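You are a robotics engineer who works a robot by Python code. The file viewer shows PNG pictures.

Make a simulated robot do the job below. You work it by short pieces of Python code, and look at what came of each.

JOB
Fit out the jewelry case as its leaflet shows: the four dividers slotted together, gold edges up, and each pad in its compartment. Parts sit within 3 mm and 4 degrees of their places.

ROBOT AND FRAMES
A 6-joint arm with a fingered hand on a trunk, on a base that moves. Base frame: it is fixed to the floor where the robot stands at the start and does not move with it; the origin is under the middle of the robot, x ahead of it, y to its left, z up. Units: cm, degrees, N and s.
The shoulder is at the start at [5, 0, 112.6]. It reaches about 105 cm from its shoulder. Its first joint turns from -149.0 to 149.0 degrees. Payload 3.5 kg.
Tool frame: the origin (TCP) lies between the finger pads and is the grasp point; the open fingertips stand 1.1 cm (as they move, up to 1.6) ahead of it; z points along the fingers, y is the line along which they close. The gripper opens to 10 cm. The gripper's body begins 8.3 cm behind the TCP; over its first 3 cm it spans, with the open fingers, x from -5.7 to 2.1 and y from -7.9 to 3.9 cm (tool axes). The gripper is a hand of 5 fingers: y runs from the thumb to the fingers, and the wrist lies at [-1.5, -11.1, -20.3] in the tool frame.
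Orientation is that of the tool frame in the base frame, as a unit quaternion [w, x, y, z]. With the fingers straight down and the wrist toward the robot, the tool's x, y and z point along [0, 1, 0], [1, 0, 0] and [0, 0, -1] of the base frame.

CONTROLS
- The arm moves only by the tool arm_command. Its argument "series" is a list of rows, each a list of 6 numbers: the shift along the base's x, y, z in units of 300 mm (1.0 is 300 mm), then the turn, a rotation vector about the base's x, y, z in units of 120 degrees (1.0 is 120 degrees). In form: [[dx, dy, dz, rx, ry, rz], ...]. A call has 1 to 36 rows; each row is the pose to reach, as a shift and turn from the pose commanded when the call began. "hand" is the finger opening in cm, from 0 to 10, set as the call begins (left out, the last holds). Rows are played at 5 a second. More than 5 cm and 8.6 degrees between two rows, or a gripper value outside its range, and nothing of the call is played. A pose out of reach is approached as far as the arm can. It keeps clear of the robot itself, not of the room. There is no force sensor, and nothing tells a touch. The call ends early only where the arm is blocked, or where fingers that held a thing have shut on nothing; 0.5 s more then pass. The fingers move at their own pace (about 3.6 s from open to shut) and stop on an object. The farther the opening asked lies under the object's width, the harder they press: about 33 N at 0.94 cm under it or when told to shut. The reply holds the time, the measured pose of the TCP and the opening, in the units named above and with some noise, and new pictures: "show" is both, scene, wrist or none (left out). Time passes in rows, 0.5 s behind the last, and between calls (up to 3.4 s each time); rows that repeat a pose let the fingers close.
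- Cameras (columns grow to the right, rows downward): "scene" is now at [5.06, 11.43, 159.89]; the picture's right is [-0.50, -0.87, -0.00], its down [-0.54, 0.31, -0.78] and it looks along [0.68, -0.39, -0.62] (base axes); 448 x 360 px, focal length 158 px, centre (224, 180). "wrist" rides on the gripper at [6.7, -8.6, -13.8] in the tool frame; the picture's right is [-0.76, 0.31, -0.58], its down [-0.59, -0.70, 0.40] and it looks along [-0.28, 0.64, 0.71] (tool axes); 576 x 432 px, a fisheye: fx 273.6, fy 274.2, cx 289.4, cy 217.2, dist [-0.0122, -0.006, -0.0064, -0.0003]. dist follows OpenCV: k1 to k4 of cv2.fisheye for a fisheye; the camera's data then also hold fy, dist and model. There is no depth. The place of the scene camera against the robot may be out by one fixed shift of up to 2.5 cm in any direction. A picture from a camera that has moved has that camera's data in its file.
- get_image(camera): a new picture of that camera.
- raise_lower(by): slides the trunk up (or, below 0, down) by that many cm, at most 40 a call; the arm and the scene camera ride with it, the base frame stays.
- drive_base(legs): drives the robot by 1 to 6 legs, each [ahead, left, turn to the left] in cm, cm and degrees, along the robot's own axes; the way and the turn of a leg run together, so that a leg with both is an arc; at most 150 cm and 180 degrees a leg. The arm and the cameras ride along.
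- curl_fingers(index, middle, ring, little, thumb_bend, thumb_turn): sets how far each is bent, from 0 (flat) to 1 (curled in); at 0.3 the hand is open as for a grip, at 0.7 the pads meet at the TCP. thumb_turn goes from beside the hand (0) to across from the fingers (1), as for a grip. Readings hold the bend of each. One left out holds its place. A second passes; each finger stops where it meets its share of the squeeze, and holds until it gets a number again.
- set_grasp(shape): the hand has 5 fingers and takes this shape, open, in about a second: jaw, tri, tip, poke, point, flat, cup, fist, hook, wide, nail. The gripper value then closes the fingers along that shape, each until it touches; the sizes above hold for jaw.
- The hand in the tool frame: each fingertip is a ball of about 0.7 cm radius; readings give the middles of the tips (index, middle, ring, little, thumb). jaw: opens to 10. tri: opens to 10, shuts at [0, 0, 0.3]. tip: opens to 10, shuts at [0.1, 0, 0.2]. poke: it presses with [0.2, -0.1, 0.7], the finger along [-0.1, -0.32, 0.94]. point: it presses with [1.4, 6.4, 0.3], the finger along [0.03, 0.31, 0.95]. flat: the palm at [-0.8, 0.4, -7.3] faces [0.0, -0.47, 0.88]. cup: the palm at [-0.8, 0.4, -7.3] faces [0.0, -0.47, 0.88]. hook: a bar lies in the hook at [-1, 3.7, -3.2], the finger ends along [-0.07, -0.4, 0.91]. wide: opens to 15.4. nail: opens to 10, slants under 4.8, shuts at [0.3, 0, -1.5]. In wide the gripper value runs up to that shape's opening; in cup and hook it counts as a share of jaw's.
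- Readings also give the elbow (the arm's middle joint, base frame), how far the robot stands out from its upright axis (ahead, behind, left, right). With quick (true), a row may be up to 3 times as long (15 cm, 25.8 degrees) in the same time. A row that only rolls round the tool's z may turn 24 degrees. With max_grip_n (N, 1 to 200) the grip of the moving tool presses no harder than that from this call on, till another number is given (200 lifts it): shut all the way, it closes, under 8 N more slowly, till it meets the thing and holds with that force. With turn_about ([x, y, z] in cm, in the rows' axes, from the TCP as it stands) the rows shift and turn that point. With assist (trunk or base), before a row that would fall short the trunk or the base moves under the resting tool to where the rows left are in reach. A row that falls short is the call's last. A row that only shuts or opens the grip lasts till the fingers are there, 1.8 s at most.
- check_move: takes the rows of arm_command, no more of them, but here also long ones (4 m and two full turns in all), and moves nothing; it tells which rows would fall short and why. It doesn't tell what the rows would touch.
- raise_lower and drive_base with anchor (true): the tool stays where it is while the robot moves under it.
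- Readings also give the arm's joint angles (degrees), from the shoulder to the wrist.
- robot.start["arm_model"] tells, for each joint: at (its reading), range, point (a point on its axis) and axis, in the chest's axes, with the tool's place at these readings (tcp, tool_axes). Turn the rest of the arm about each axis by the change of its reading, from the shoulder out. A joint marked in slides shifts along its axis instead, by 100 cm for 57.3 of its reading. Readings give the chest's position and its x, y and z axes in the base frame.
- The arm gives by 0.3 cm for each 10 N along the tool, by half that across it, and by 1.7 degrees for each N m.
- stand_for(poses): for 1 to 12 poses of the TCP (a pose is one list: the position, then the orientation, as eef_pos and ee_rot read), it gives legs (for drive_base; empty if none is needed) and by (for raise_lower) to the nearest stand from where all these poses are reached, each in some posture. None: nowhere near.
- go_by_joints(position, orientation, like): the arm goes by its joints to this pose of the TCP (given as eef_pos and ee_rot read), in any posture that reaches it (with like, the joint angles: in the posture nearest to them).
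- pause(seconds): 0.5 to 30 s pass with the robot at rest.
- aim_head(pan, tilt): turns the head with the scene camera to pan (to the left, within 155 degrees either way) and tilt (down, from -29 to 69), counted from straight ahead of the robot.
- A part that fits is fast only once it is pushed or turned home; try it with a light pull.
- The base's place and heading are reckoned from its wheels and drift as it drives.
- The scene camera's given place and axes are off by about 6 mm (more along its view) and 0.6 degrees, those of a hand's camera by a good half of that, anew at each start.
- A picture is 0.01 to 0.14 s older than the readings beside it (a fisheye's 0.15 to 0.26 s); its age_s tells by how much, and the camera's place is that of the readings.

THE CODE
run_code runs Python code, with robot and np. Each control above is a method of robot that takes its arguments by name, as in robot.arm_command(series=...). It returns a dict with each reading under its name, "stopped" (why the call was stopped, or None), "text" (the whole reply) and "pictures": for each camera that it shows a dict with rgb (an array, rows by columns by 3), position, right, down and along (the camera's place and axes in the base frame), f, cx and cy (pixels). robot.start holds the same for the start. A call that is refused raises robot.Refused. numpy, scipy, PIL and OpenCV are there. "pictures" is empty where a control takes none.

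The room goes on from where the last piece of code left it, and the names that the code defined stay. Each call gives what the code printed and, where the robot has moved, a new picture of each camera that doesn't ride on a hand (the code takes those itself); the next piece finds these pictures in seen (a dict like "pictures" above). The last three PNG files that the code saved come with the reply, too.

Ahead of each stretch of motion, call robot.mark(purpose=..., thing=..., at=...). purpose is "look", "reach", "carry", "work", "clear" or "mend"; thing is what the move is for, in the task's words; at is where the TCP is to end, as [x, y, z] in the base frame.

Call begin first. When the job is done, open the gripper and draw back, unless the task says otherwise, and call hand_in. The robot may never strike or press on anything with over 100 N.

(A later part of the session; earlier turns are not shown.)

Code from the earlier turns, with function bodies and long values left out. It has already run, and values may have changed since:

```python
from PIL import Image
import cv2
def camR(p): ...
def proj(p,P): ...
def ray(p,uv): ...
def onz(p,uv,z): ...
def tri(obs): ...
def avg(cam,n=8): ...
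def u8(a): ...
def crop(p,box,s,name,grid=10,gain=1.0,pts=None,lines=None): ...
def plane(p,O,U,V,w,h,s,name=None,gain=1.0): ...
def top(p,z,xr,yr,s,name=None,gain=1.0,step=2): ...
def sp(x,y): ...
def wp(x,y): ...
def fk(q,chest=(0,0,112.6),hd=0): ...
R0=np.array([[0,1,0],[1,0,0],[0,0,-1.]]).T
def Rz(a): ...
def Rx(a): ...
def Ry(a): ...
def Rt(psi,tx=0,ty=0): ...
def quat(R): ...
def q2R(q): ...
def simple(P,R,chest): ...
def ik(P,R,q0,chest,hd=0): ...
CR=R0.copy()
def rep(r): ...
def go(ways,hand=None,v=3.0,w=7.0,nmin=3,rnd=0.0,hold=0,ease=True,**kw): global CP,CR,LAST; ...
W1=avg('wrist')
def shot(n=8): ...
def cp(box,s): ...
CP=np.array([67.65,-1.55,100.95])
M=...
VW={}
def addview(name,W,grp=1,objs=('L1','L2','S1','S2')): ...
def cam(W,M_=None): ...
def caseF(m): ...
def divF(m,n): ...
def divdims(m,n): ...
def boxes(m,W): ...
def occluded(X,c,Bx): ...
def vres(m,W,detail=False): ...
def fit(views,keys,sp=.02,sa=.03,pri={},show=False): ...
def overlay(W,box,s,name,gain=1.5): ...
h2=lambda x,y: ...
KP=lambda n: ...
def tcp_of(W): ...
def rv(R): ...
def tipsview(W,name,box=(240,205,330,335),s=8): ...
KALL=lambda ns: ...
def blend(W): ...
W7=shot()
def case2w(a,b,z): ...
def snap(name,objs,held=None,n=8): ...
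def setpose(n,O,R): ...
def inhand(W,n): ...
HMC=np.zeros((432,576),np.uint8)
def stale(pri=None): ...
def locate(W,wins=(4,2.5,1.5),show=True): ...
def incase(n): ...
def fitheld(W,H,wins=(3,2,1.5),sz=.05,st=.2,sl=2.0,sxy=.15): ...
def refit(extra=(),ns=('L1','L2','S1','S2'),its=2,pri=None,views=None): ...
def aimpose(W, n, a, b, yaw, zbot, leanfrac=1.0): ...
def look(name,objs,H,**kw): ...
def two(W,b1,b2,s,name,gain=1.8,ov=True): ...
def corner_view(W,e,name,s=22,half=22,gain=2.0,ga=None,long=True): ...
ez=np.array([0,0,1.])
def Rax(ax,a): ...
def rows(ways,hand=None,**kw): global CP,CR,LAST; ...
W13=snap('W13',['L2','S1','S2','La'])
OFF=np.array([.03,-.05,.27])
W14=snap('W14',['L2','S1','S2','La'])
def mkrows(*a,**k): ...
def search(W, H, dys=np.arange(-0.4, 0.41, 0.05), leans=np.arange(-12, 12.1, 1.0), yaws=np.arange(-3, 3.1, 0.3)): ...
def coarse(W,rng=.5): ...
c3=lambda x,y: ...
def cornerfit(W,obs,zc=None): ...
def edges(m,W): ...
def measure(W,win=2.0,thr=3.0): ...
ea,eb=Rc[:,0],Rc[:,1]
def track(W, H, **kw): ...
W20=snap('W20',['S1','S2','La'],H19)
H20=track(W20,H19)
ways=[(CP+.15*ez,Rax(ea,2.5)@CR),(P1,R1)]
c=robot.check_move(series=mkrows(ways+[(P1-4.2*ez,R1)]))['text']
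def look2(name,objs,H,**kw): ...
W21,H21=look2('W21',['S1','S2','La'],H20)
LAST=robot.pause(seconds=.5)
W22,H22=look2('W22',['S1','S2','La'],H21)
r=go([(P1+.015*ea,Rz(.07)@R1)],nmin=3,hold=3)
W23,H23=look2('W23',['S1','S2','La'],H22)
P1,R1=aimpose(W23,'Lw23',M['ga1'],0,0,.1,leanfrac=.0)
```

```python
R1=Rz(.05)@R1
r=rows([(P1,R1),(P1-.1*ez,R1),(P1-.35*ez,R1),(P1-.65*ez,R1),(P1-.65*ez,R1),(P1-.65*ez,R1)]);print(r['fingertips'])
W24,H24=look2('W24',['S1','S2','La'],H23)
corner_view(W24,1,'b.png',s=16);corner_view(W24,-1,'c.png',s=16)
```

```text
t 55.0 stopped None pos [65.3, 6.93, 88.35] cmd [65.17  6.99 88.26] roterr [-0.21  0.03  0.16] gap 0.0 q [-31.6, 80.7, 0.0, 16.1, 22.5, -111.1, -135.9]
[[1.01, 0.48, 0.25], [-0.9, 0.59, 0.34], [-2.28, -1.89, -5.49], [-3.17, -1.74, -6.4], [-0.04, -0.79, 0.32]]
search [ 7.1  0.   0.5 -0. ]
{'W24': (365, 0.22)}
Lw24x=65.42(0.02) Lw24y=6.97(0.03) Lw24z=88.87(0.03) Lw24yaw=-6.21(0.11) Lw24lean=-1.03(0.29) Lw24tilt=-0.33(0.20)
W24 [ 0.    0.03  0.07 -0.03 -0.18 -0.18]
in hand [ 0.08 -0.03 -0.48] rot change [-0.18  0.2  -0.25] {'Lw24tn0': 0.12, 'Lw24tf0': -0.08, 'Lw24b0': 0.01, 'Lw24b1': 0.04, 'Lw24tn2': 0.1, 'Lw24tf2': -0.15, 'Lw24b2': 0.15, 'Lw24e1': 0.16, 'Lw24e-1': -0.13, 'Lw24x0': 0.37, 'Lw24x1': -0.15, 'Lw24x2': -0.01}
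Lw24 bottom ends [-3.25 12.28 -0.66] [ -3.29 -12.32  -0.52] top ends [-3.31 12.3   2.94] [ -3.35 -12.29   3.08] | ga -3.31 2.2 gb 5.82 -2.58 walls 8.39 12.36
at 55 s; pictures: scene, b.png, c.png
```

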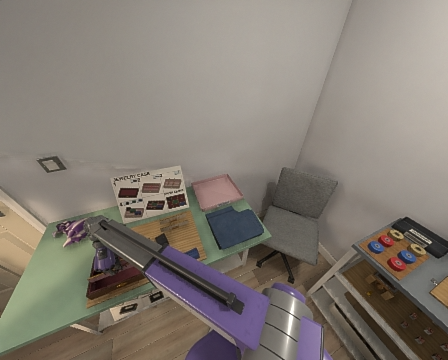

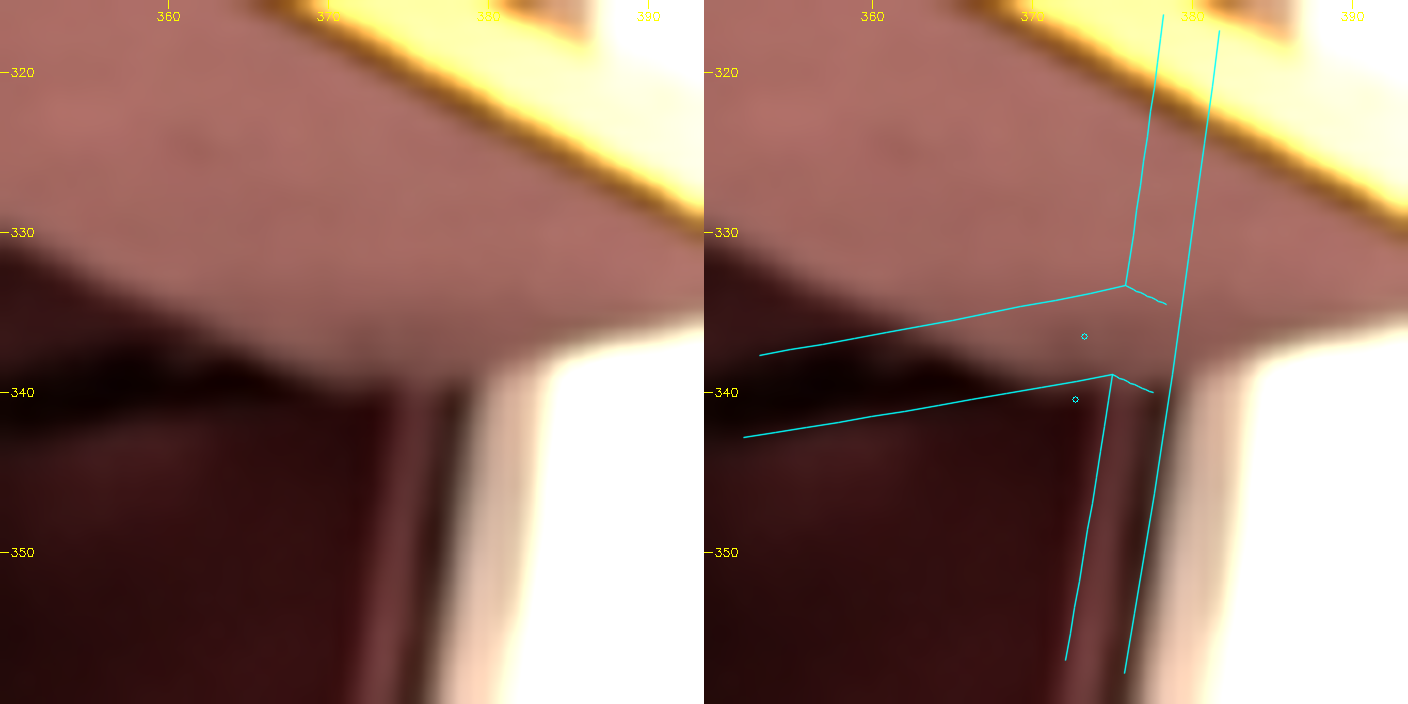

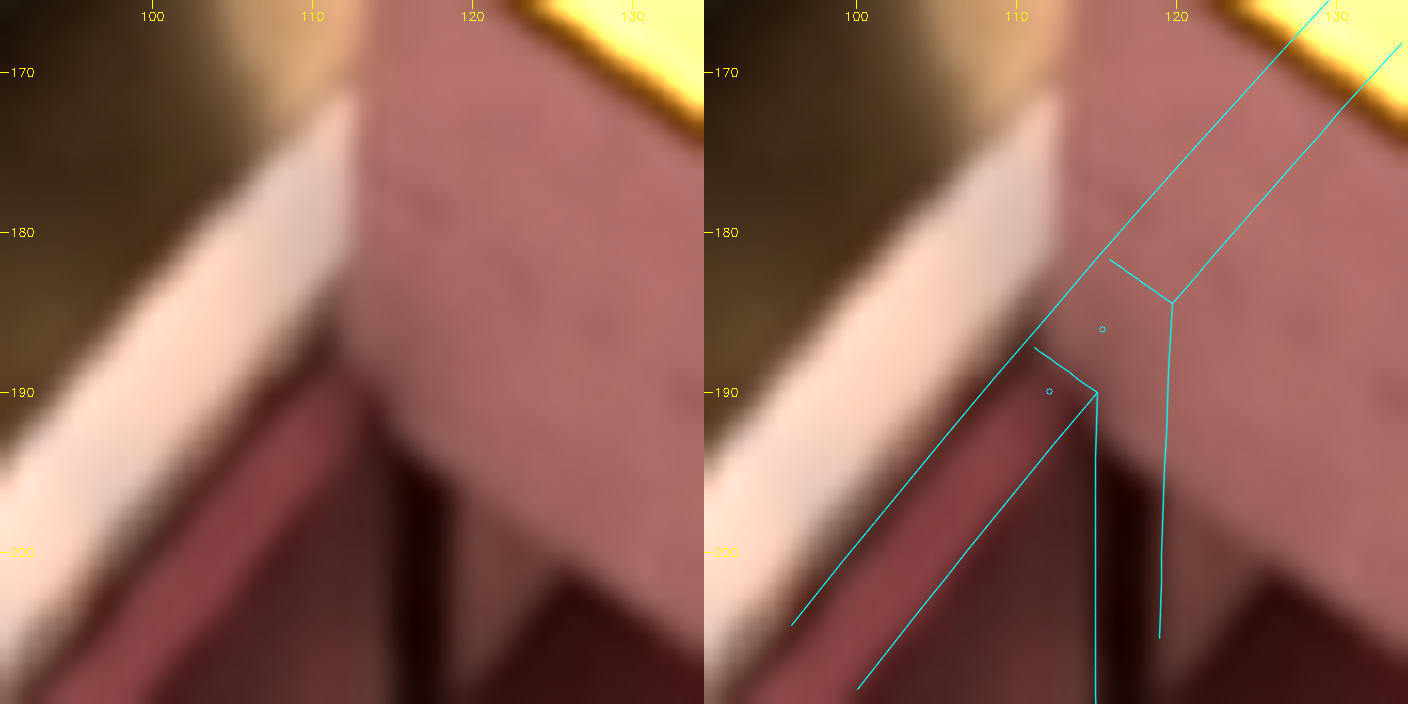

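```python
robot.mark(purpose='work',thing='far long divider',at=[65.3,6.95,85.1])
r=go([(CP-3.3*ez,Rax(eb,.6)@CR)],v=.9,hold=1);print(r['fingertips'])
W25,H25=look('W25',['S1','S2','La'],H24,sz=.1,st=1,sl=2,sxy=.1)
def toolpt(W,uv,x):
    q=cam(W);p,R=tcp_of(W);o=R.T@(q['position']-p);d=R.T@ray(q,uv);return o+d*(x-o[0])/d[0]
print('DIP',toolpt(W7,(286,240),.9),'PIP',toolpt(W7,(302,209),1.9),'thumb IP',toolpt(W7,(274,280),1.0),toolpt(W7,(274,280),2.0))
crop(W25,(0,100,460,432),3,'a.png',gain=1.5,grid=20)
```

```text
t 56.6 stopped None pos [65.29, 6.87, 85.03] cmd [65.17  6.99 84.96] roterr [-0.15 -0.01  0.06] gap 0.0 q [-31.5, 78.2, 0.0, 16.6, 22.5, -109.2, -137.0]
[[1.01, 0.48, 0.25], [-0.92, 0.58, 0.32], [-2.28, -1.89, -5.49], [-3.17, -1.74, -6.4], [-0.03, -0.87, 0.3]]
{'W25': (367, 0.2)}
Lw25x=65.38(0.04) Lw25y=6.97(0.03) Lw25z=85.71(0.07) Lw25yaw=-6.30(0.28) Lw25lean=-0.07(0.24) Lw25tilt=-0.89(0.47)
W25 [-0.04  0.06  0.23 -0.08 -0.16 -0.22]
in hand [ 0.05 -0.03 -0.48] rot change [-0.41  0.69  0.07] {'Lw25tn0': 0.06, 'Lw25tf0': -0.08, 'Lw25b0': -0.0, 'Lw25b1': 0.02, 'Lw25tn2': 0.01, 'Lw25tf2': -0.19, 'Lw25b2': 0.24, 'Lw25x0': -0.04, 'Lw25x2': 0.35, 'Lw25x3': -0.08}
Lw25 bottom ends [-3.33 12.24 -3.94] [ -3.4  -12.35  -3.56] top ends [-3.33 12.3  -0.34] [ -3.41 -12.3    0.04] | ga -3.31 2.2 gb 5.82 -2.58 walls 8.39 12.36
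tcp [65.34  7.   85.23] tips [[1.01, 0.48, 0.25], [-0.92, 0.58, 0.32], [-0.03, -0.87, 0.3]]
DIP [ 0.9   1.25 -0.9 ] PIP [ 1.9   1.54 -3.6 ] thumb IP [ 1.   -1.99 -1.71] [ 2.   -3.19 -3.91]
at 57 s; pictures: scene, a.png
```

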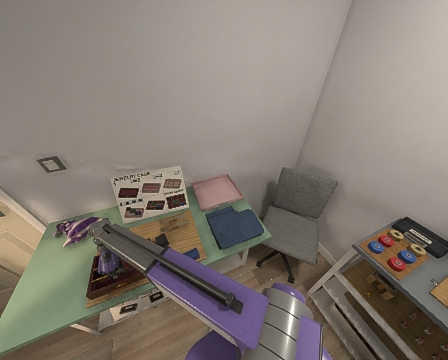

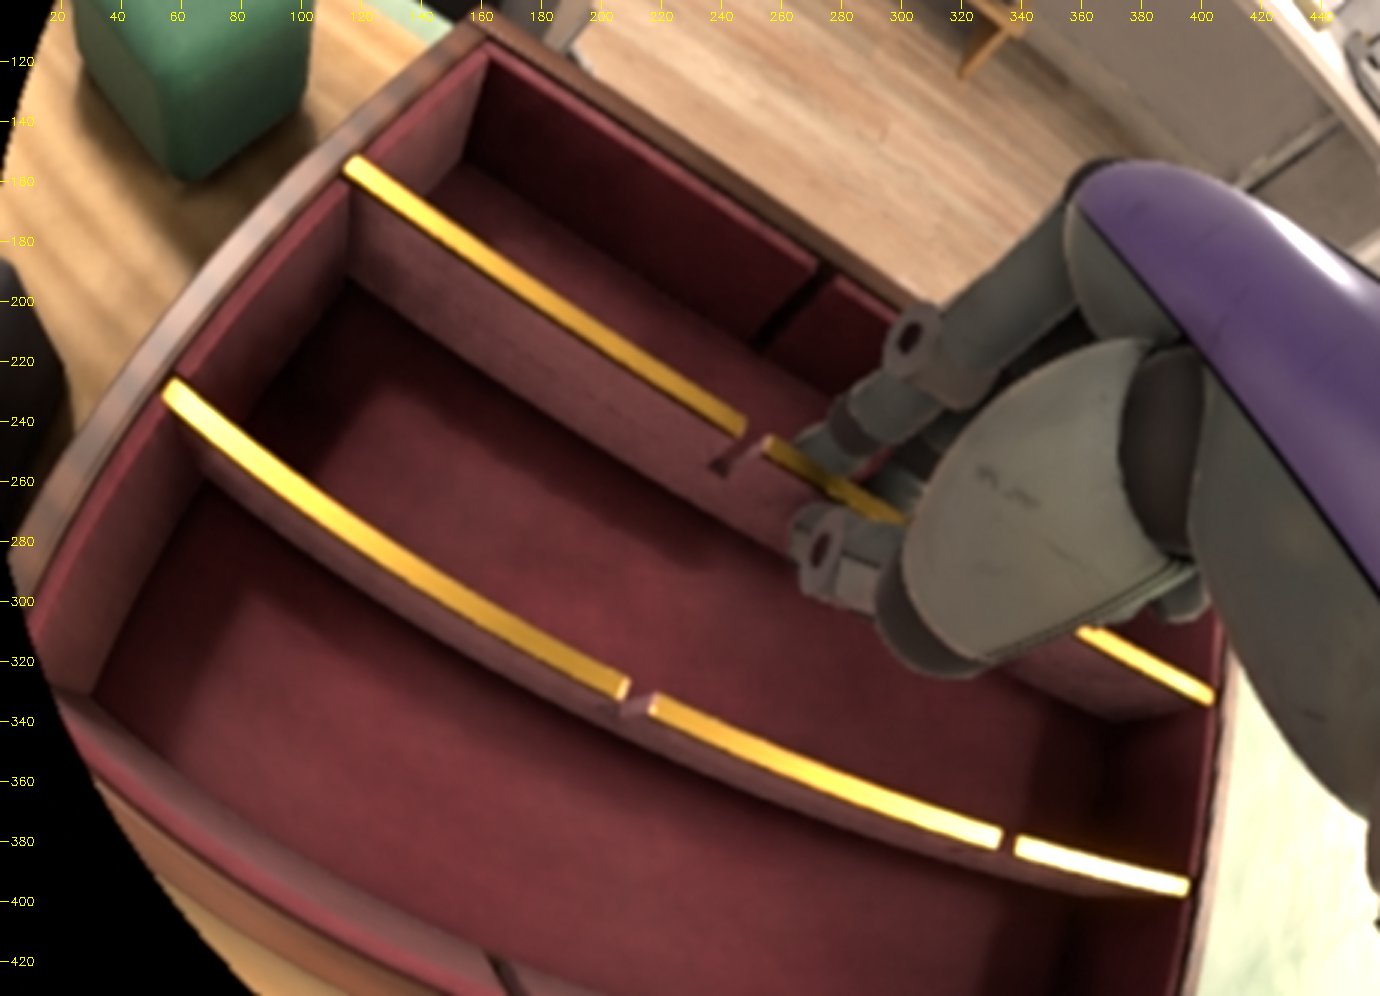

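```python
robot.mark(purpose='clear',thing='far long divider',at=[65.3,7,90])
r=go([(CP,CR)],hand=2.0,nmin=2)
setpose('Lb',*divF(M,'Lw25'))
def seated(name,objs,n,yaw=0):
    W=snap(name,objs);locate(W,show=False);W['objs'].append(n)
    M[n+'z']=M['Laz'];M[n+'tilt']=0.
    pri={n+'yaw':(M['cyaw']+yaw,.25),n+'tilt':(0,1)}
    for win in (3,2.5,1.5): measure(W,win);fit([name],KP(n),sp=.15,sa=.2,pri=pri)
    incase(n);print({k:v[1] for k,v in vres(M,W,True).items() if k.startswith(n)});return W
W26=seated('W26',['S1','S2','La'],'Lb')
overlay(W26,(0,100,460,432),3,'a.png')
```

```text
t 58.3 stopped None pos [65.28, 6.86, 85.07] cmd [65.17  6.99 84.96] roterr [-0.15 -0.01  0.06] gap 1.92 q [-31.5, 78.3, 0.0, 16.6, 22.5, -109.2, -137.0]
Lb bottom ends [-3.5  12.4  -4.36] [ -3.5  -12.19  -4.32] top ends [-3.55 12.41 -0.76] [ -3.55 -12.19  -0.72] | ga -3.31 2.2 gb 5.82 -2.58 walls 8.39 12.36
{'Lbtn0': 0.0, 'Lbtf0': -0.01, 'Lbb0': -0.03, 'Lbb1': 0.02, 'Lbtn2': -0.03, 'Lbtf2': -0.05, 'Lbb2': 0.19, 'Lbx2': 0.0}
at 58 s; pictures: scene, a.png
```

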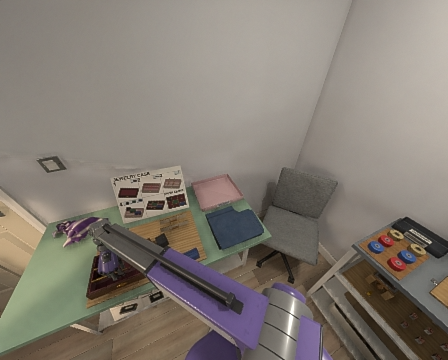

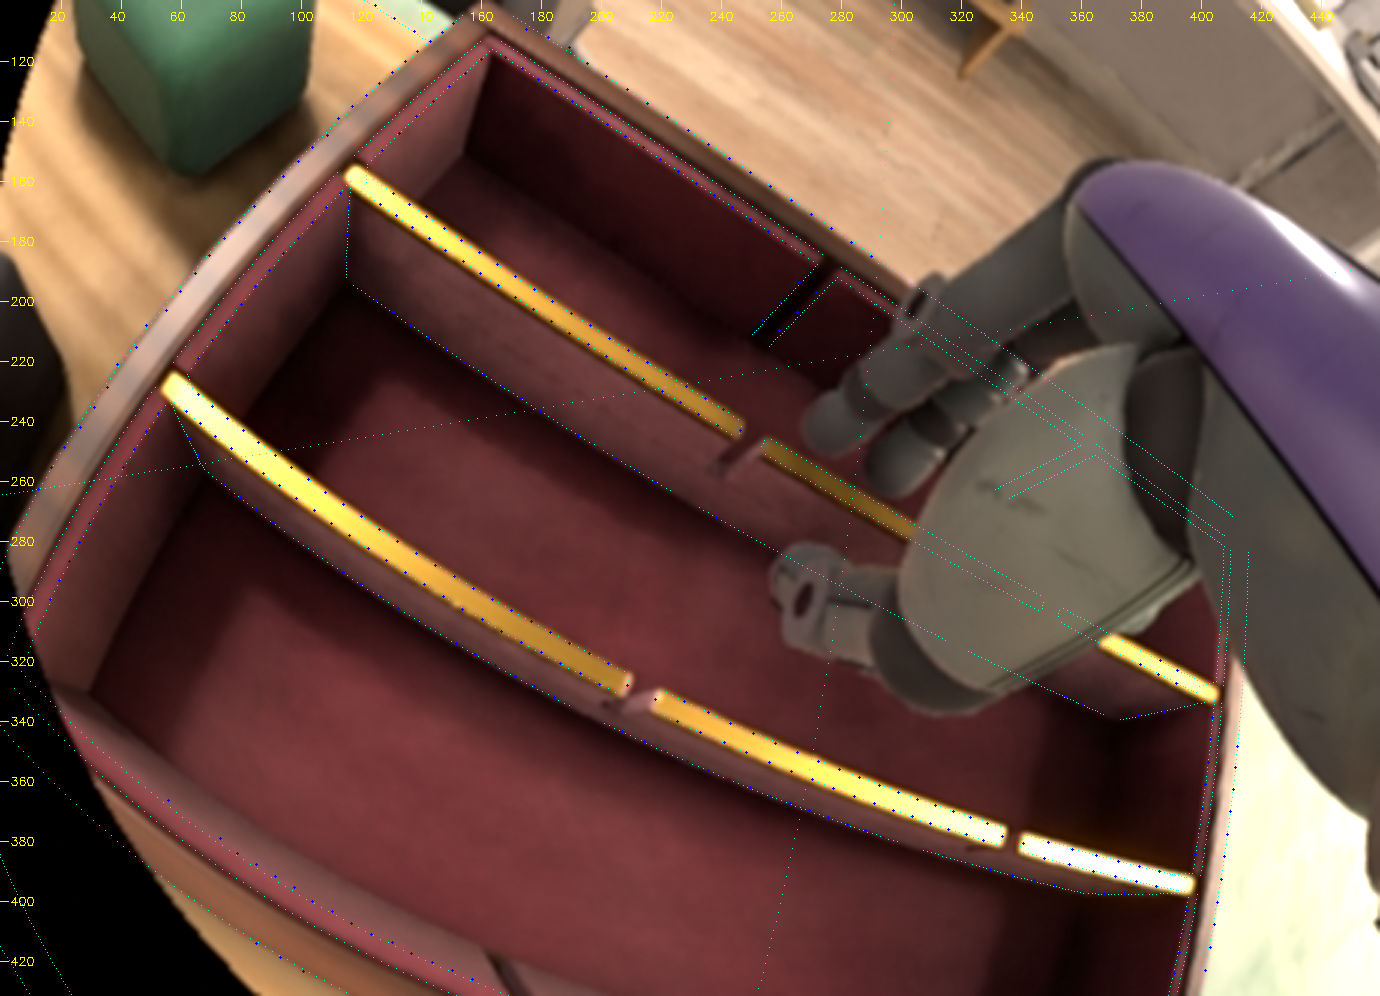

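```python
M.update(Lbz=M['Laz']);O=case2w(M['ga1'],0,0);M.update(Lbx=float(O[0]),Lby=float(O[1]))
O,R=divF(M,'S1');tg=O+.5*R[:,1];tg[2]=M['L1z']-.25
robot.mark(purpose='reach',thing='near short divider',at=[float(x) for x in tg])
P=CP.copy();Pg=tg+3.5*ez-OFF
ways=[(P+4.5*ez,CR),(P*.6+Pg*.4+6.5*ez,Rt(100)),(P*.08+Pg*.92+3.5*ez,Rt(8)),(Pg,Rt(-6.4))]
c=robot.check_move(series=mkrows(ways,v=2.8,w=8,rnd=.9))['text'];print(c);assert c.startswith('every')
r=go(ways,v=2.8,w=8,rnd=.9,hold=2)
W27=snap('W27',['S1','S2','La','Lb']);locate(W27)
overlay(W27,(0,100,460,432),3,'a.png')
```

```text
every row is in reach
fingertips at the last pose, as now bent (base frame): [[81.6, -20.8, 87.5], [81.4, -22.5, 87.5], [77.9, -23.7, 92.1], [77.9, -24.7, 92.8], [78.0, -21.3, 87.6]]
t 64.0 stopped None pos [79.9, -21.34, 87.93] cmd [ 79.8  -21.37  87.72] roterr [-0.09 -0.24  0.24] gap 1.92 q [-10.1, 77.4, 0.0, 5.6, -14.8, -42.3, 24.4]
{'W27': (181, 0.14)}

W27 [-0.07 -0.04 -0.01  0.17  0.06 -0.01]
at 64 s; pictures: scene, a.png
```

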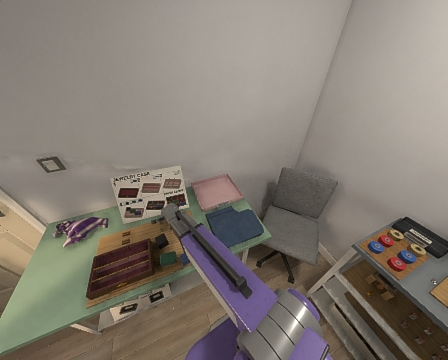

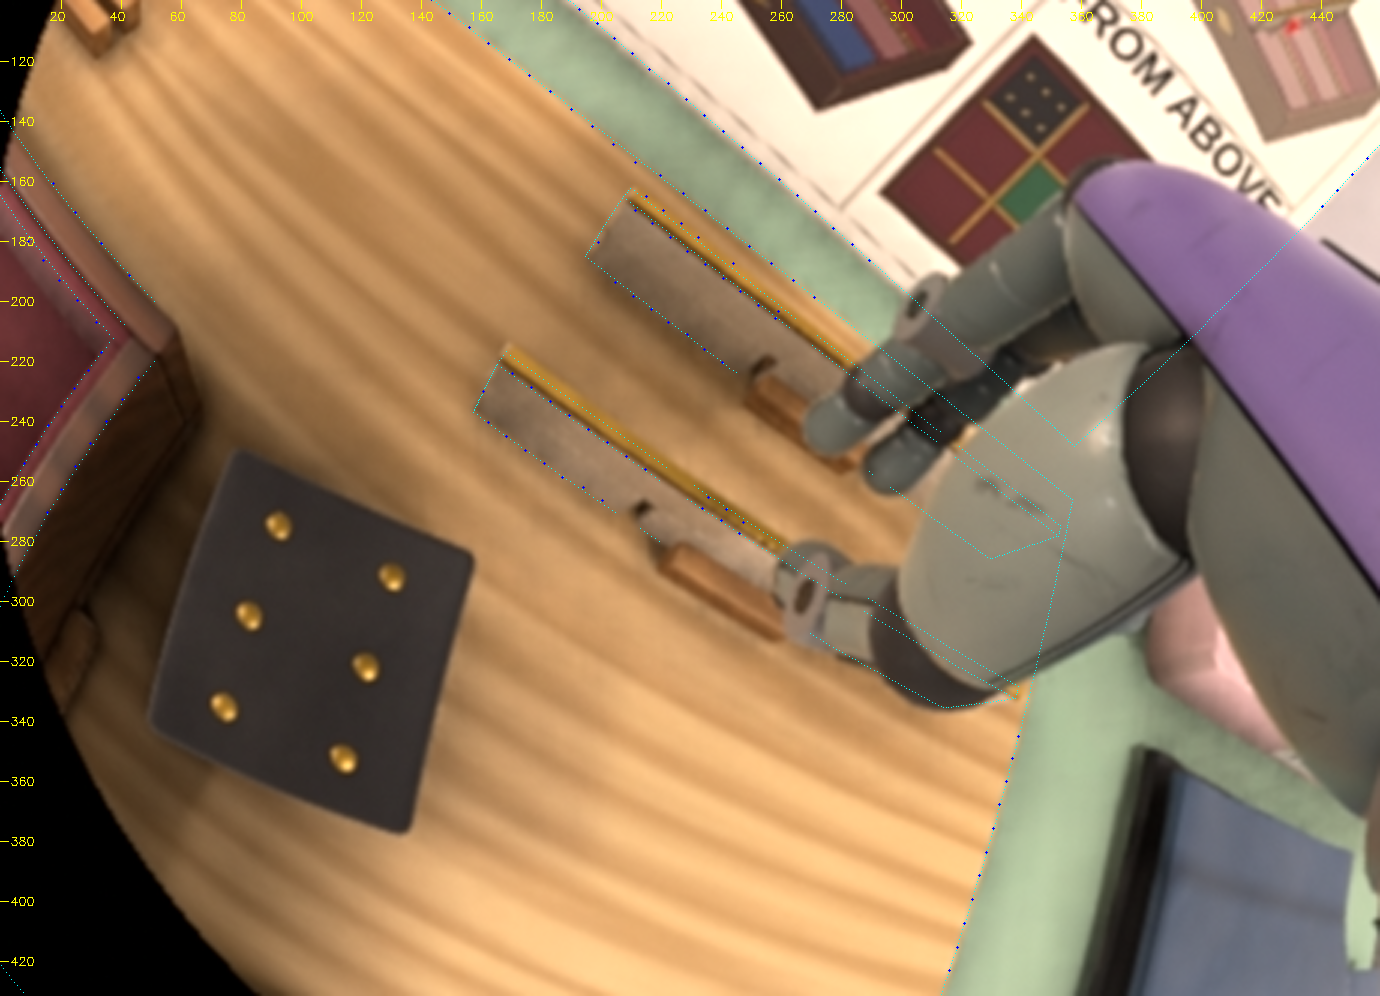

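```python
for v in ('W17','W18','W19','W20','W21','W23','W24','W25','W7','W5','W8'): VW.pop(v,None)
M.update(Sh=3.6,S1z=84.73,S2z=84.73,Sl=16.64,S1x=79.7,S2x=85.4,S1y=-21.95,S2y=-22.5,S1yaw=-6.1,S2yaw=173.8)
def spri():
    return {'Sh':(M['Lh'],.01),'S1z':(M['L1z'],.02),'S2z':(M['L1z'],.02),'L1z':(M['L1z'],.02),'Sl':(2*M['HA']-2*M['HB']+M['Ll'],.03),'Latilt':(0,.05),'Lbtilt':(0,.05),'Lbz':(M['Laz'],.02)}
for win in (4,3,2):
    for v in ('W27','W1','W4','W0'): measure(VW[v],win if v=='W27' else 2)
    fit(['W27','W1','W4','W0'],KP('S1')[:5]+KP('S2')[:5],pri=stale(spri()),sp=.1,sa=.15)
refit(extra=KP('La')+KP('Lb')+['L2lean','L1lean','S1lean','S2lean'],its=2,pri=spri());incase('La');incase('Lb')
overlay(W27,(140,150,360,345),6,'a.png')
L=[np.array([M[f'lf{i}{j}'] for j in range(3)]) for i in range(4)]
U=L[2]-L[3];wd=np.linalg.norm(U);U/=wd;V=L[0]-L[3];h=np.linalg.norm(V);V/=h
a=plane(cam(W27),L[3]+U*14+V*15,U,V,28,15,45,gain=1.3);b=plane(cam(W1),L[3]+U*14+V*15,U,V,28,15,45,gain=1.3)
Image.fromarray(np.vstack([a,b])).save('leaf.png')
a=plane(cam(W14),L[3]+V*15,U,V,16,15,45,gain=1.4);b=plane(cam(W13),L[3]+U*14+V*15,U,V,14,15,45,gain=1.4)
Image.fromarray(np.hstack([a,b])).save('leaf2.png')
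```

```text
{'W0': (168, 0.21), 'W1': (346, 0.21), 'W2': (402, 0.17), 'W3': (396, 0.18), 'W4': (333, 0.13), 'W6': (329, 0.2), 'W9': (314, 0.14), 'W13': (385, 0.14), 'W14': (210, 0.13), 'W16': (251, 0.15), 'W22': (279, 0.16), 'W26': (359, 0.09), 'W27': (196, 0.11)}
m0=0.20(0.04) m1=0.15(0.04) m2=0.24(0.04) m3=-0.32(0.09) m4=0.09(0.07) m5=-0.11(0.09) o0x=-0.02(0.13) o0y=0.17(0.13) o0a=0.30(0.08) zb=81.05(0.05) byaw=-6.09(0.12) ba0=-11.49(0.04) ba1=24.39(0.06) bb0=-39.37(0.09) bb1=14.50(0.05) lf00=99.04(0.09) lf01=6.14(0.07) lf02=80.42(0.07) lf10=91.93(0.19) lf11=-35.21(0.15) lf12=80.49(0.18) lf20=106.83(0.16) lf21=-37.78(0.13) lf22=106.38(0.07) lf30=113.88(0.17) lf31=3.55(0.10) lf32=106.40(0.07) cx=68.72(0.03) cy=6.59(0.03) cyaw=-6.07(0.12) zr=85.87(0.04) HA=9.19(0.02) HB=13.17(0.03) tw=0.80(0.03) tl=0.37(0.03) dzl=0.12(0.01) ga1=-3.30(0.01) ga2=2.19(0.02) gb1=5.82(0.02) gb2=-2.59(0.02) gw=0.55(0.02) Ll=24.60(0.06) Lh=3.58(0.02) Lt=0.39(0.00) Sl=16.66(0.03) Sh=3.60(0.01) sw=0.55(0.02) L1x=83.68(0.04) L1y=5.29(0.04) L1z=84.75(0.02) L1yaw=-6.09(0.13) L2x=89.15(0.05) L2y=4.73(0.05) L2z=84.72(0.04) L2yaw=173.76(0.14) S1x=79.74(0.07) S1y=-21.89(0.06) S1z=84.74(0.02) S1yaw=-6.20(0.23) S2x=85.41(0.08) S2y=-22.52(0.06) S2z=84.74(0.02) S2yaw=173.53(0.33) Lax=70.93(0.03) Lay=6.34(0.03) Laz=85.54(0.04) Layaw=-6.09(0.12) Lalean=-0.07(0.12) Latilt=0.01(0.05) Lbx=65.45(0.04) Lby=6.95(0.05) Lbz=85.55(0.02) Lbyaw=-6.07(0.15) Lblean=0.14(0.30) Lbtilt=0.00(0.05) L2lean=-0.75(0.36) L1lean=0.98(0.34) S1lean=0.58(0.48) S2lean=5.08(0.72)
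W0 [ 0.    0.    0.   -0.    0.    0.03]
W1 [ 0.01 -0.    0.07  0.06 -0.05 -0.03]
W2 [-0.04  0.01  0.09 -0.08  0.02  0.01]
W3 [ 0.02 -0.05  0.   -0.08 -0.01  0.04]
W4 [ 0.01  0.05 -0.23  0.01  0.03  0.06]
W6 [ 0.05  0.05  0.02 -0.02 -0.01  0.02]
W9 [-0.04  0.04 -0.02 -0.03 -0.05  0.03]
W13 [ 0.03 -0.02  0.02  0.02  0.01  0.08]
W14 [-0.04 -0.01  0.01  0.02  0.08 -0.07]
W16 [-0.02 -0.05  0.02  0.01  0.05  0.08]
W22 [-0.    0.03 -0.07 -0.01 -0.02 -0.11]
W26 [ 0.02  0.02  0.03 -0.03 -0.01 -0.14]
W27 [-0.02 -0.   -0.02  0.08  0.04 -0.  ]
La bottom ends [ 2.24 12.29 -3.91] [  2.23 -12.32  -3.91] top ends [ 2.23 12.28 -0.32] [  2.23 -12.32  -0.33] | ga -3.3 2.19 gb 5.82 -2.59 walls 8.4 12.37
Lb bottom ends [-3.29 12.31 -3.89] [ -3.29 -12.29  -3.89] top ends [-3.28 12.31 -0.31] [ -3.28 -12.29  -0.31] | ga -3.3 2.19 gb 5.82 -2.59 walls 8.4 12.37
at 64 s; pictures: a.png, leaf.png, leaf2.png
```

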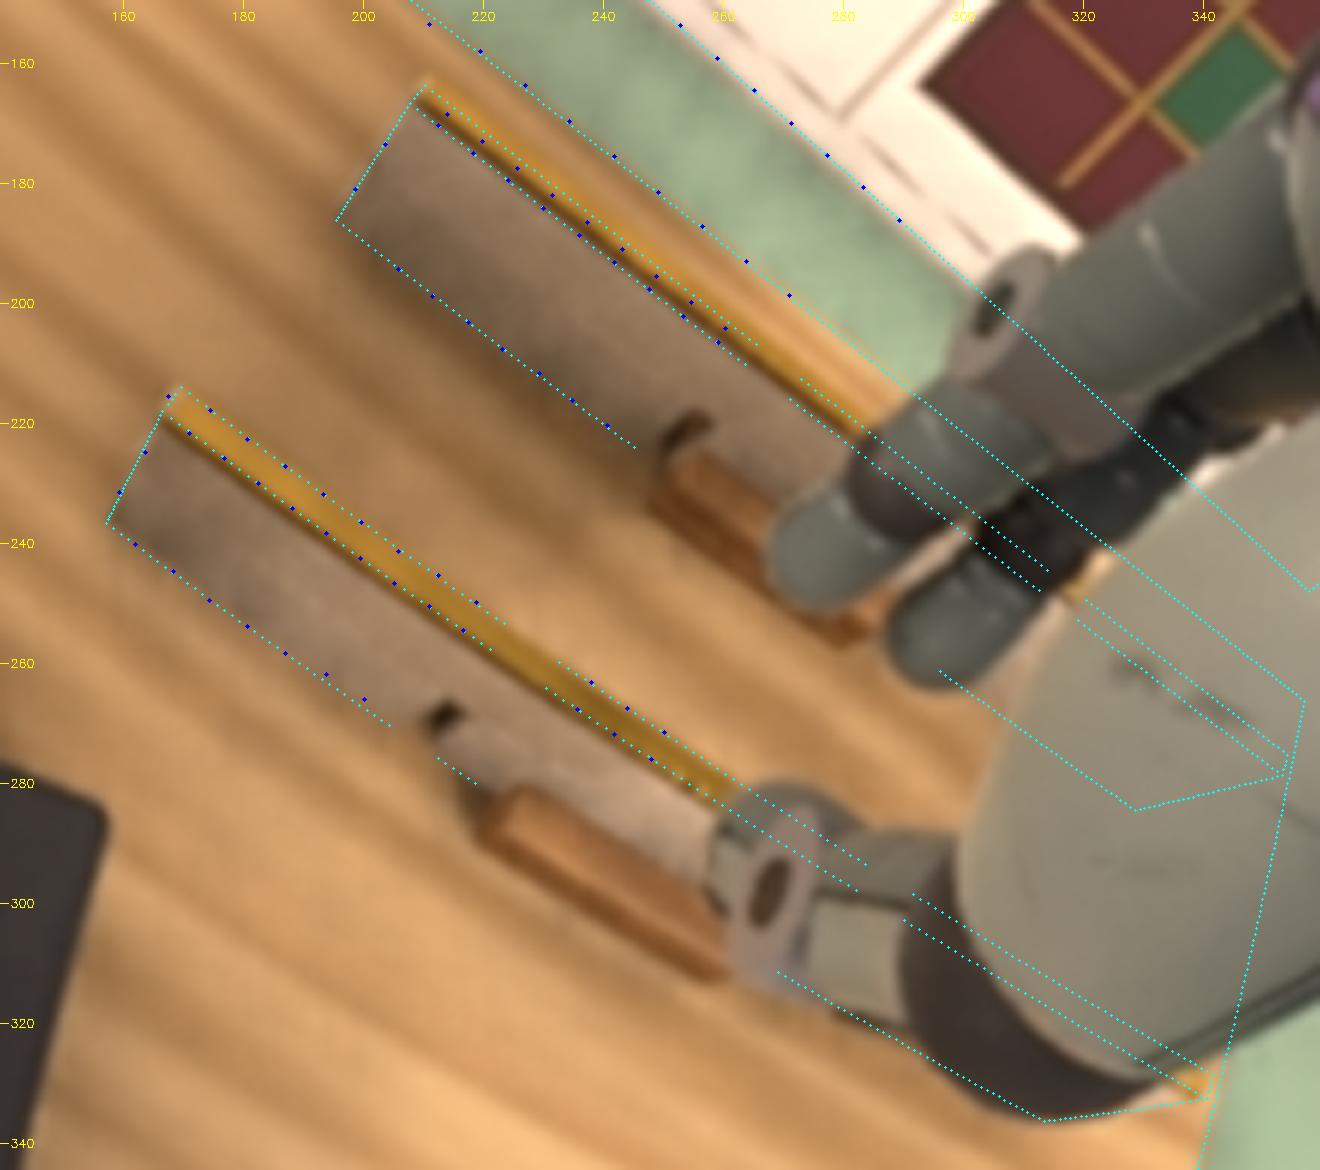

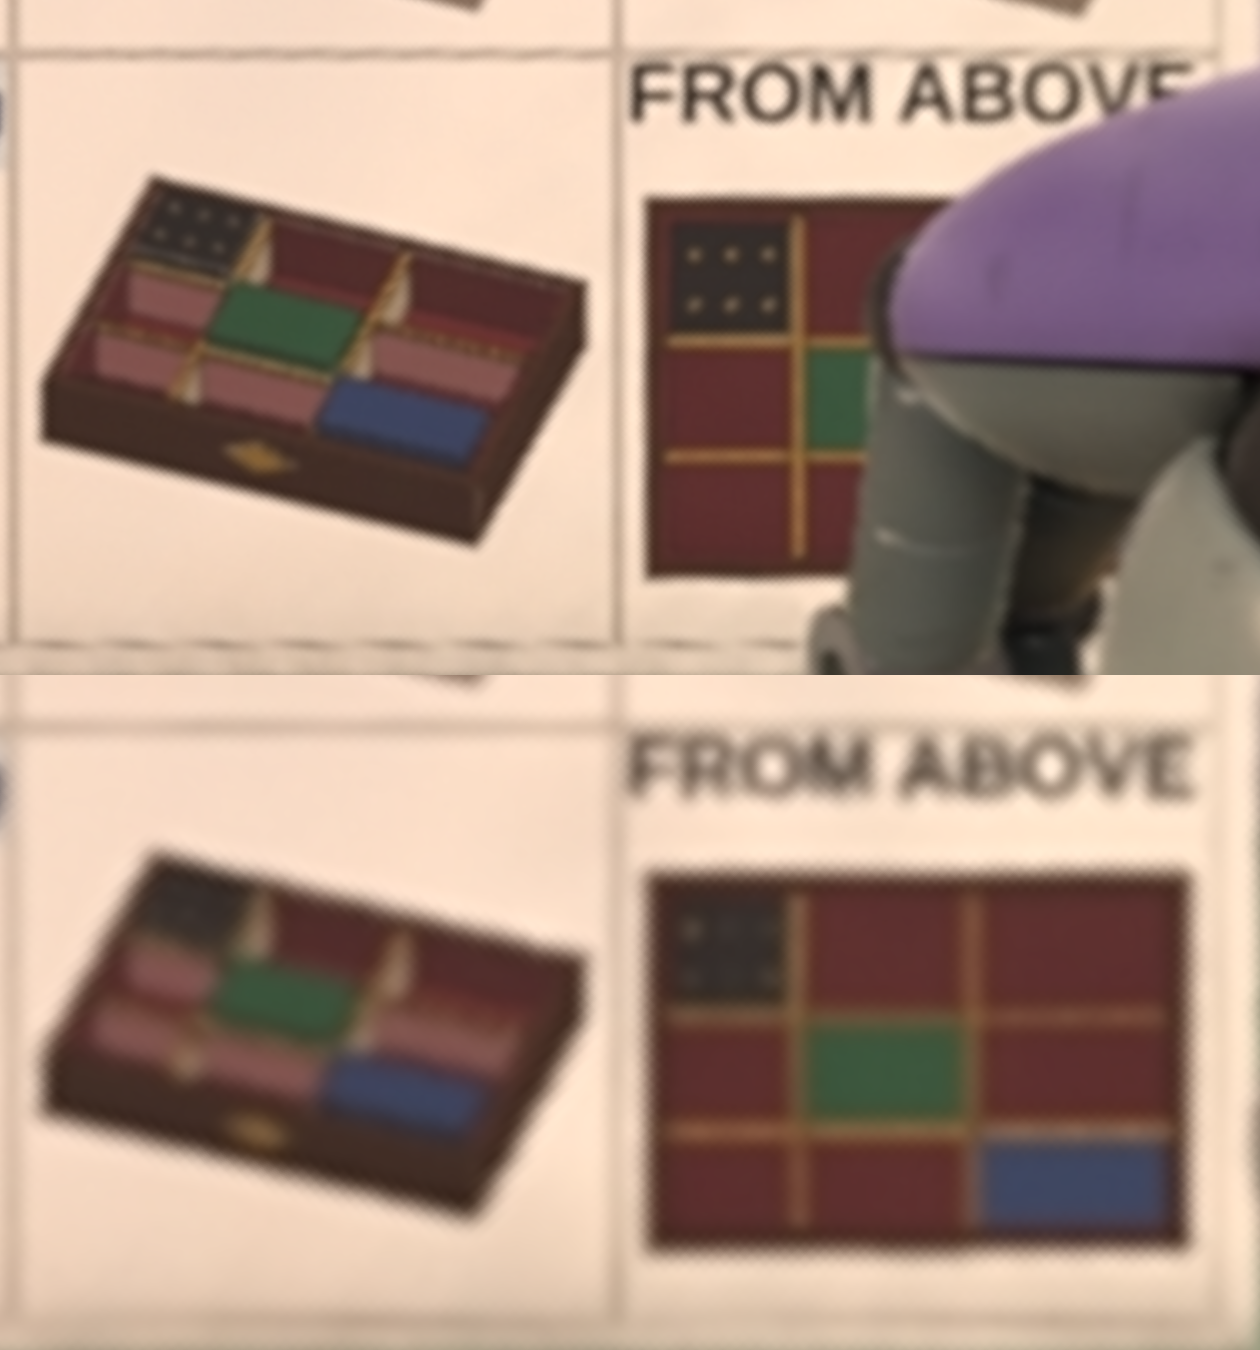

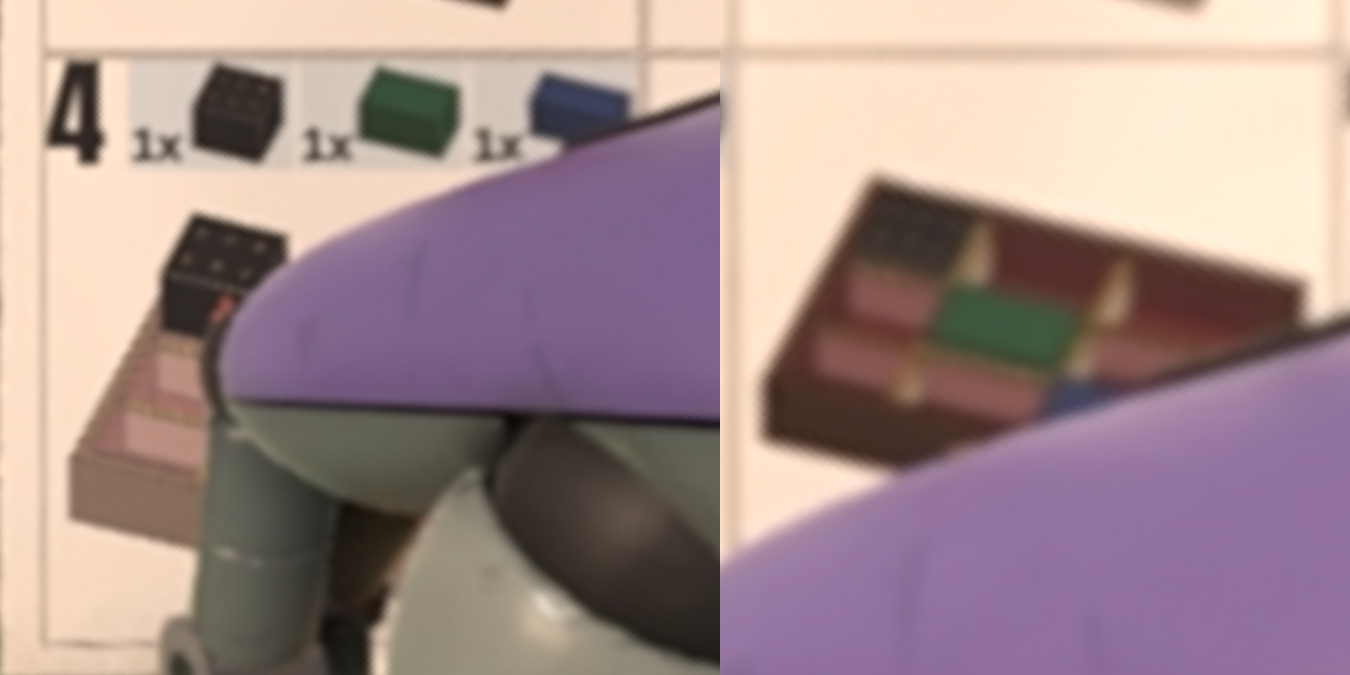

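```python
_meas4=measure
def measure(W,win=2.0,thr=3.0):
    _meas4(W,win,thr);q=cam(W);E=edges(M,W);offs=np.arange(-win-1,win+1.01,.25)
    for n in [k for k in W['meas'] if k[-3:-1]=='tn']:
        A_,B_,w=E[n];Af,Bf,_=E[n[:-2]+'f'+n[-1]];L=np.linalg.norm(B_-A_);res=[]
        for row in W['meas'][n]:
            ts=row[0]+np.linspace(-.2,.2,9)/L;uv=proj(q,A_+ts[:,None]*(B_-A_));nn=row[3:5]
            sg=np.sign((proj(q,Af+row[0]*(Bf-Af))-uv[4])@nn);S=uv[None]+offs[:,None,None]*nn
            pr=np.maximum(cv2.remap(W['lin'],S[...,0].astype(np.float32),S[...,1].astype(np.float32),cv2.INTER_CUBIC).mean(1),0)
            y=pr[:,0]+pr[:,1]-pr[:,2];g=sg*(y[4:]-y[:-4]);o=offs[2:-2];j=2+int(np.argmax(g[2:-2]))
            if g[j]<.01 or g[j]<g[j-2:j+3].max(): continue
            c2=np.polyfit(o[j-2:j+3]-o[j],g[j-2:j+3],2);dd=o[j]+np.clip(-c2[1]/(2*c2[0]),-.25,.25)
            res.append([row[0],*(uv[4]+dd*nn),*nn,w*min(1,g[j]/.04)])
        if res: W['meas'][n]=np.array(res)
        else: del W['meas'][n]
M['S2lean']=0.;M['S2x']+=.25
for win in (3,2,1.5):
    for v in ('W27','W1','W4','W0'): measure(VW[v],win if v=='W27' else 1.5)
    fit(['W27','W1','W4','W0'],KP('S1')[:5]+KP('S2')[:5],pri=stale(spri()),sp=.1,sa=.15,show=win==1.5)
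O,R=divF(M,'S1');tg=O+.5*R[:,1]-.27*ez
p,Rh=tcp_of(W27);print(p,tg)
r=go([(CP+tg-p,Rt(M['S1yaw'])@Rh.T@CR)],v=2,hold=2)
W28=snap('W28',['S1','S2','La','Lb']);locate(W28)
for win in (2,1.5):
    measure(W28,win);fit(['W28','W27','W1','W4','W0'],KP('S1')[:5]+KP('S2')[:5],pri=stale(spri()),sp=.1,sa=.15,show=win==1.5)
H=inhand(W28,'S1');print(H)
if abs(H[1][1])<.2 and -.5<H[1][2]<-.1:
    r=go([(CP,CR)],hand=0,nmin=4,max_grip_n=10);print(r['fingertips'])
    W29,H29=look2('W29',['S2','La','Lb'],H)
    overlay(W29,(120,130,400,360),4,'a.png')
```

```text
{'W27': (199, 0.12), 'W1': (348, 0.19), 'W4': (333, 0.14), 'W0': (168, 0.22)}
S1x=79.78(0.02) S1y=-21.89(0.04) S1z=84.75(0.02) S1yaw=-5.83(0.18) S1lean=0.48(0.54) S2x=85.70(0.04) S2y=-22.55(0.03) S2z=84.75(0.02) S2yaw=173.95(0.35) S2lean=0.41(0.90)
W27 [-0.02 -0.02 -0.01  0.11  0.05  0.02]
W1 [-0.02 -0.02  0.05  0.09 -0.08 -0.04]
W4 [ 0.01  0.04 -0.22  0.02  0.03  0.07]
W0 [-0.01  0.   -0.01  0.02  0.01  0.02]
[ 79.88 -21.26  87.94] [ 79.83 -21.39  84.48]
t 65.4 stopped None pos [79.84, -21.63, 84.35] cmd [ 79.75 -21.5   84.26] roterr [0.14 0.09 0.21] gap 1.92 q [-9.8, 74.2, 0.0, 6.2, -15.1, -39.4, 24.8]
{'W28': (190, 0.25)}

W28 [-0.02  0.13  0.01 -0.11 -0.29 -0.01]
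{'W28': (190, 0.2), 'W27': (199, 0.11), 'W1': (348, 0.19), 'W4': (333, 0.14), 'W0': (168, 0.22)}
S1x=79.76(0.02) S1y=-21.93(0.02) S1z=84.75(0.02) S1yaw=-5.90(0.13) S1lean=0.22(0.44) S2x=85.68(0.04) S2y=-22.54(0.02) S2z=84.75(0.02) S2yaw=173.80(0.31) S2lean=0.81(0.70)
W28 [-0.02  0.11  0.03 -0.06 -0.26  0.  ]
W27 [-0.02 -0.02 -0.01  0.11  0.04  0.01]
W1 [-0.02 -0.02  0.05  0.09 -0.08 -0.05]
W4 [ 0.01  0.04 -0.22  0.02  0.03  0.06]
W0 [-0.01 -0.   -0.01  0.02  0.01  0.02]
('S', array([-0.41, -0.05, -0.32]), array([[ 0.,  1., -0.],
       [ 1., -0.,  0.],
       [ 0., -0., -1.]]))
t 70.7 stopped None pos [79.85, -21.63, 84.36] cmd [ 79.75 -21.5   84.26] roterr [0.22 0.16 0.21] gap 0.31 q [-9.7, 74.2, 0.0, 6.2, -15.0, -39.5, 24.8]
[[0.84, 0.71, 0.18], [-0.85, 0.64, 0.27], [-2.29, -1.94, -5.26], [-3.23, -1.78, -6.13], [0.0, -0.79, 0.18]]
search [4.2  0.   1.7  0.05]
{'W29': (197, 0.12)}
Sw29x=79.79(0.06) Sw29y=-21.93(0.05) Sw29z=84.77(0.08) Sw29yaw=-7.58(0.47) Sw29lean=0.19(0.59) Sw29tilt=0.19(0.77)
W29 [ 0.06  0.11  0.05 -0.02  0.05 -0.01]
in hand [-0.42 -0.04 -0.37] rot change [-0.42  0.11 -0.03] {'Sw29tn0': -0.01, 'Sw29tf0': -0.04, 'Sw29b0': 0.4, 'Sw29tn2': 0.08, 'Sw29tf2': -0.12, 'Sw29b2': -0.03, 'Sw29e1': -0.05, 'Sw29e-1': 0.14, 'Sw29x0': -0.0}
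Sw29 bottom ends [ 14.24 -18.85  -4.66] [ 13.8  -35.5   -4.72] top ends [ 14.25 -18.86  -1.06] [ 13.81 -35.52  -1.12] | ga -3.3 2.19 gb 5.82 -2.59 walls 8.4 12.37
at 71 s; pictures: scene, a.png
```

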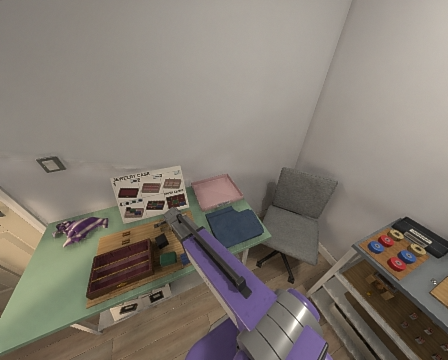

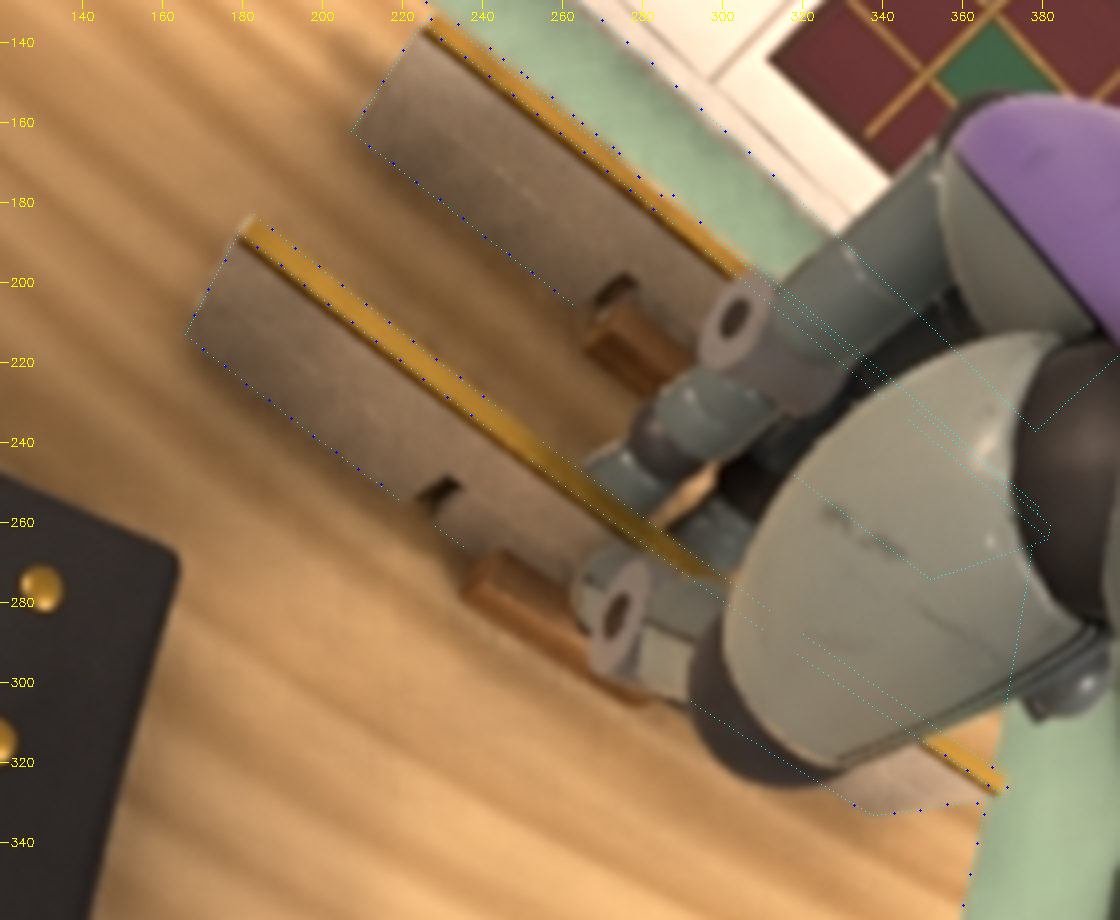

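```python
Pt,Rtg=aimpose(W29,'Sw29',0,M['gb1'],90,.7);print(Pt,rv(Rtg@R0.T))
robot.mark(purpose='carry',thing='near short divider',at=[float(Pt[0]),float(Pt[1]),85.2])
P=CP.copy();up=np.array([P[0],P[1],Pt[2]+1.2])
ways=[(up,CR),(up*.12+Pt*.88+.8*ez,Rz(-8)@Rtg),(Pt,Rtg)]
c=robot.check_move(series=mkrows(ways,v=2.6,w=7.5,rnd=.8))['text'];print(c);assert c.startswith('every')
r=go(ways,v=2.6,w=7.5,rnd=.8,hold=3);print(r['fingertips'])
W30,H30=look2('W30',['S2','La','Lb'],H29,sz=.08,st=.5,sxy=.1)
overlay(W30,(0,60,460,432),3,'a.png')
```

```text
[68.8  12.45 89.65] [-0.17 -0.22 85.39]
every row is in reach
fingertips at the last pose, as now bent (base frame): [[68.0, 13.1, 89.6], [69.8, 12.9, 89.5], [70.9, 10.2, 95.0], [71.9, 10.3, 95.9], [68.8, 11.6, 89.6]]
t 75.4 stopped None pos [68.89, 12.32, 89.73] cmd [68.8  12.45 89.65] roterr [-0.26  0.03 -0.21] gap 0.23 q [-30.1, 80.7, 0.0, 10.4, 33.8, -61.8, -66.2]
[[0.85, 0.58, 0.23], [-0.85, 0.64, 0.27], [-2.31, -1.87, -5.63], [-3.26, -1.7, -6.36], [0.0, -0.79, 0.18]]
search [ 7.7   1.   -1.   -0.05]
{'W30': (326, 0.14)}
Sw30x=69.33(0.03) Sw30y=12.39(0.03) Sw30z=90.14(0.05) Sw30yaw=84.50(0.22) Sw30lean=0.71(0.32) Sw30tilt=-0.19(0.35)
W30 [-0.06  0.17  0.04  0.    0.09 -0.16]
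in hand [-0.46 -0.06 -0.37] rot change [-0.37 -0.16 -0.02] {'Sw30tn0': -0.08, 'Sw30tf0': -0.16, 'Sw30b0': -0.16, 'Sw30b1': 0.05, 'Sw30tn2': -0.01, 'Sw30tf2': 0.06, 'Sw30b2': -0.05, 'Sw30e1': -0.86, 'Sw30e-1': 0.08, 'Sw30x0': 0.25, 'Sw30x1': -0.38}
Sw30 bottom ends [-8.32  5.71  0.65] [8.34 5.88 0.71] top ends [-8.33  5.76  4.25] [8.33 5.92 4.31] | ga -3.3 2.19 gb 5.82 -2.59 walls 8.4 12.37
at 75 s; pictures: scene, a.png
```

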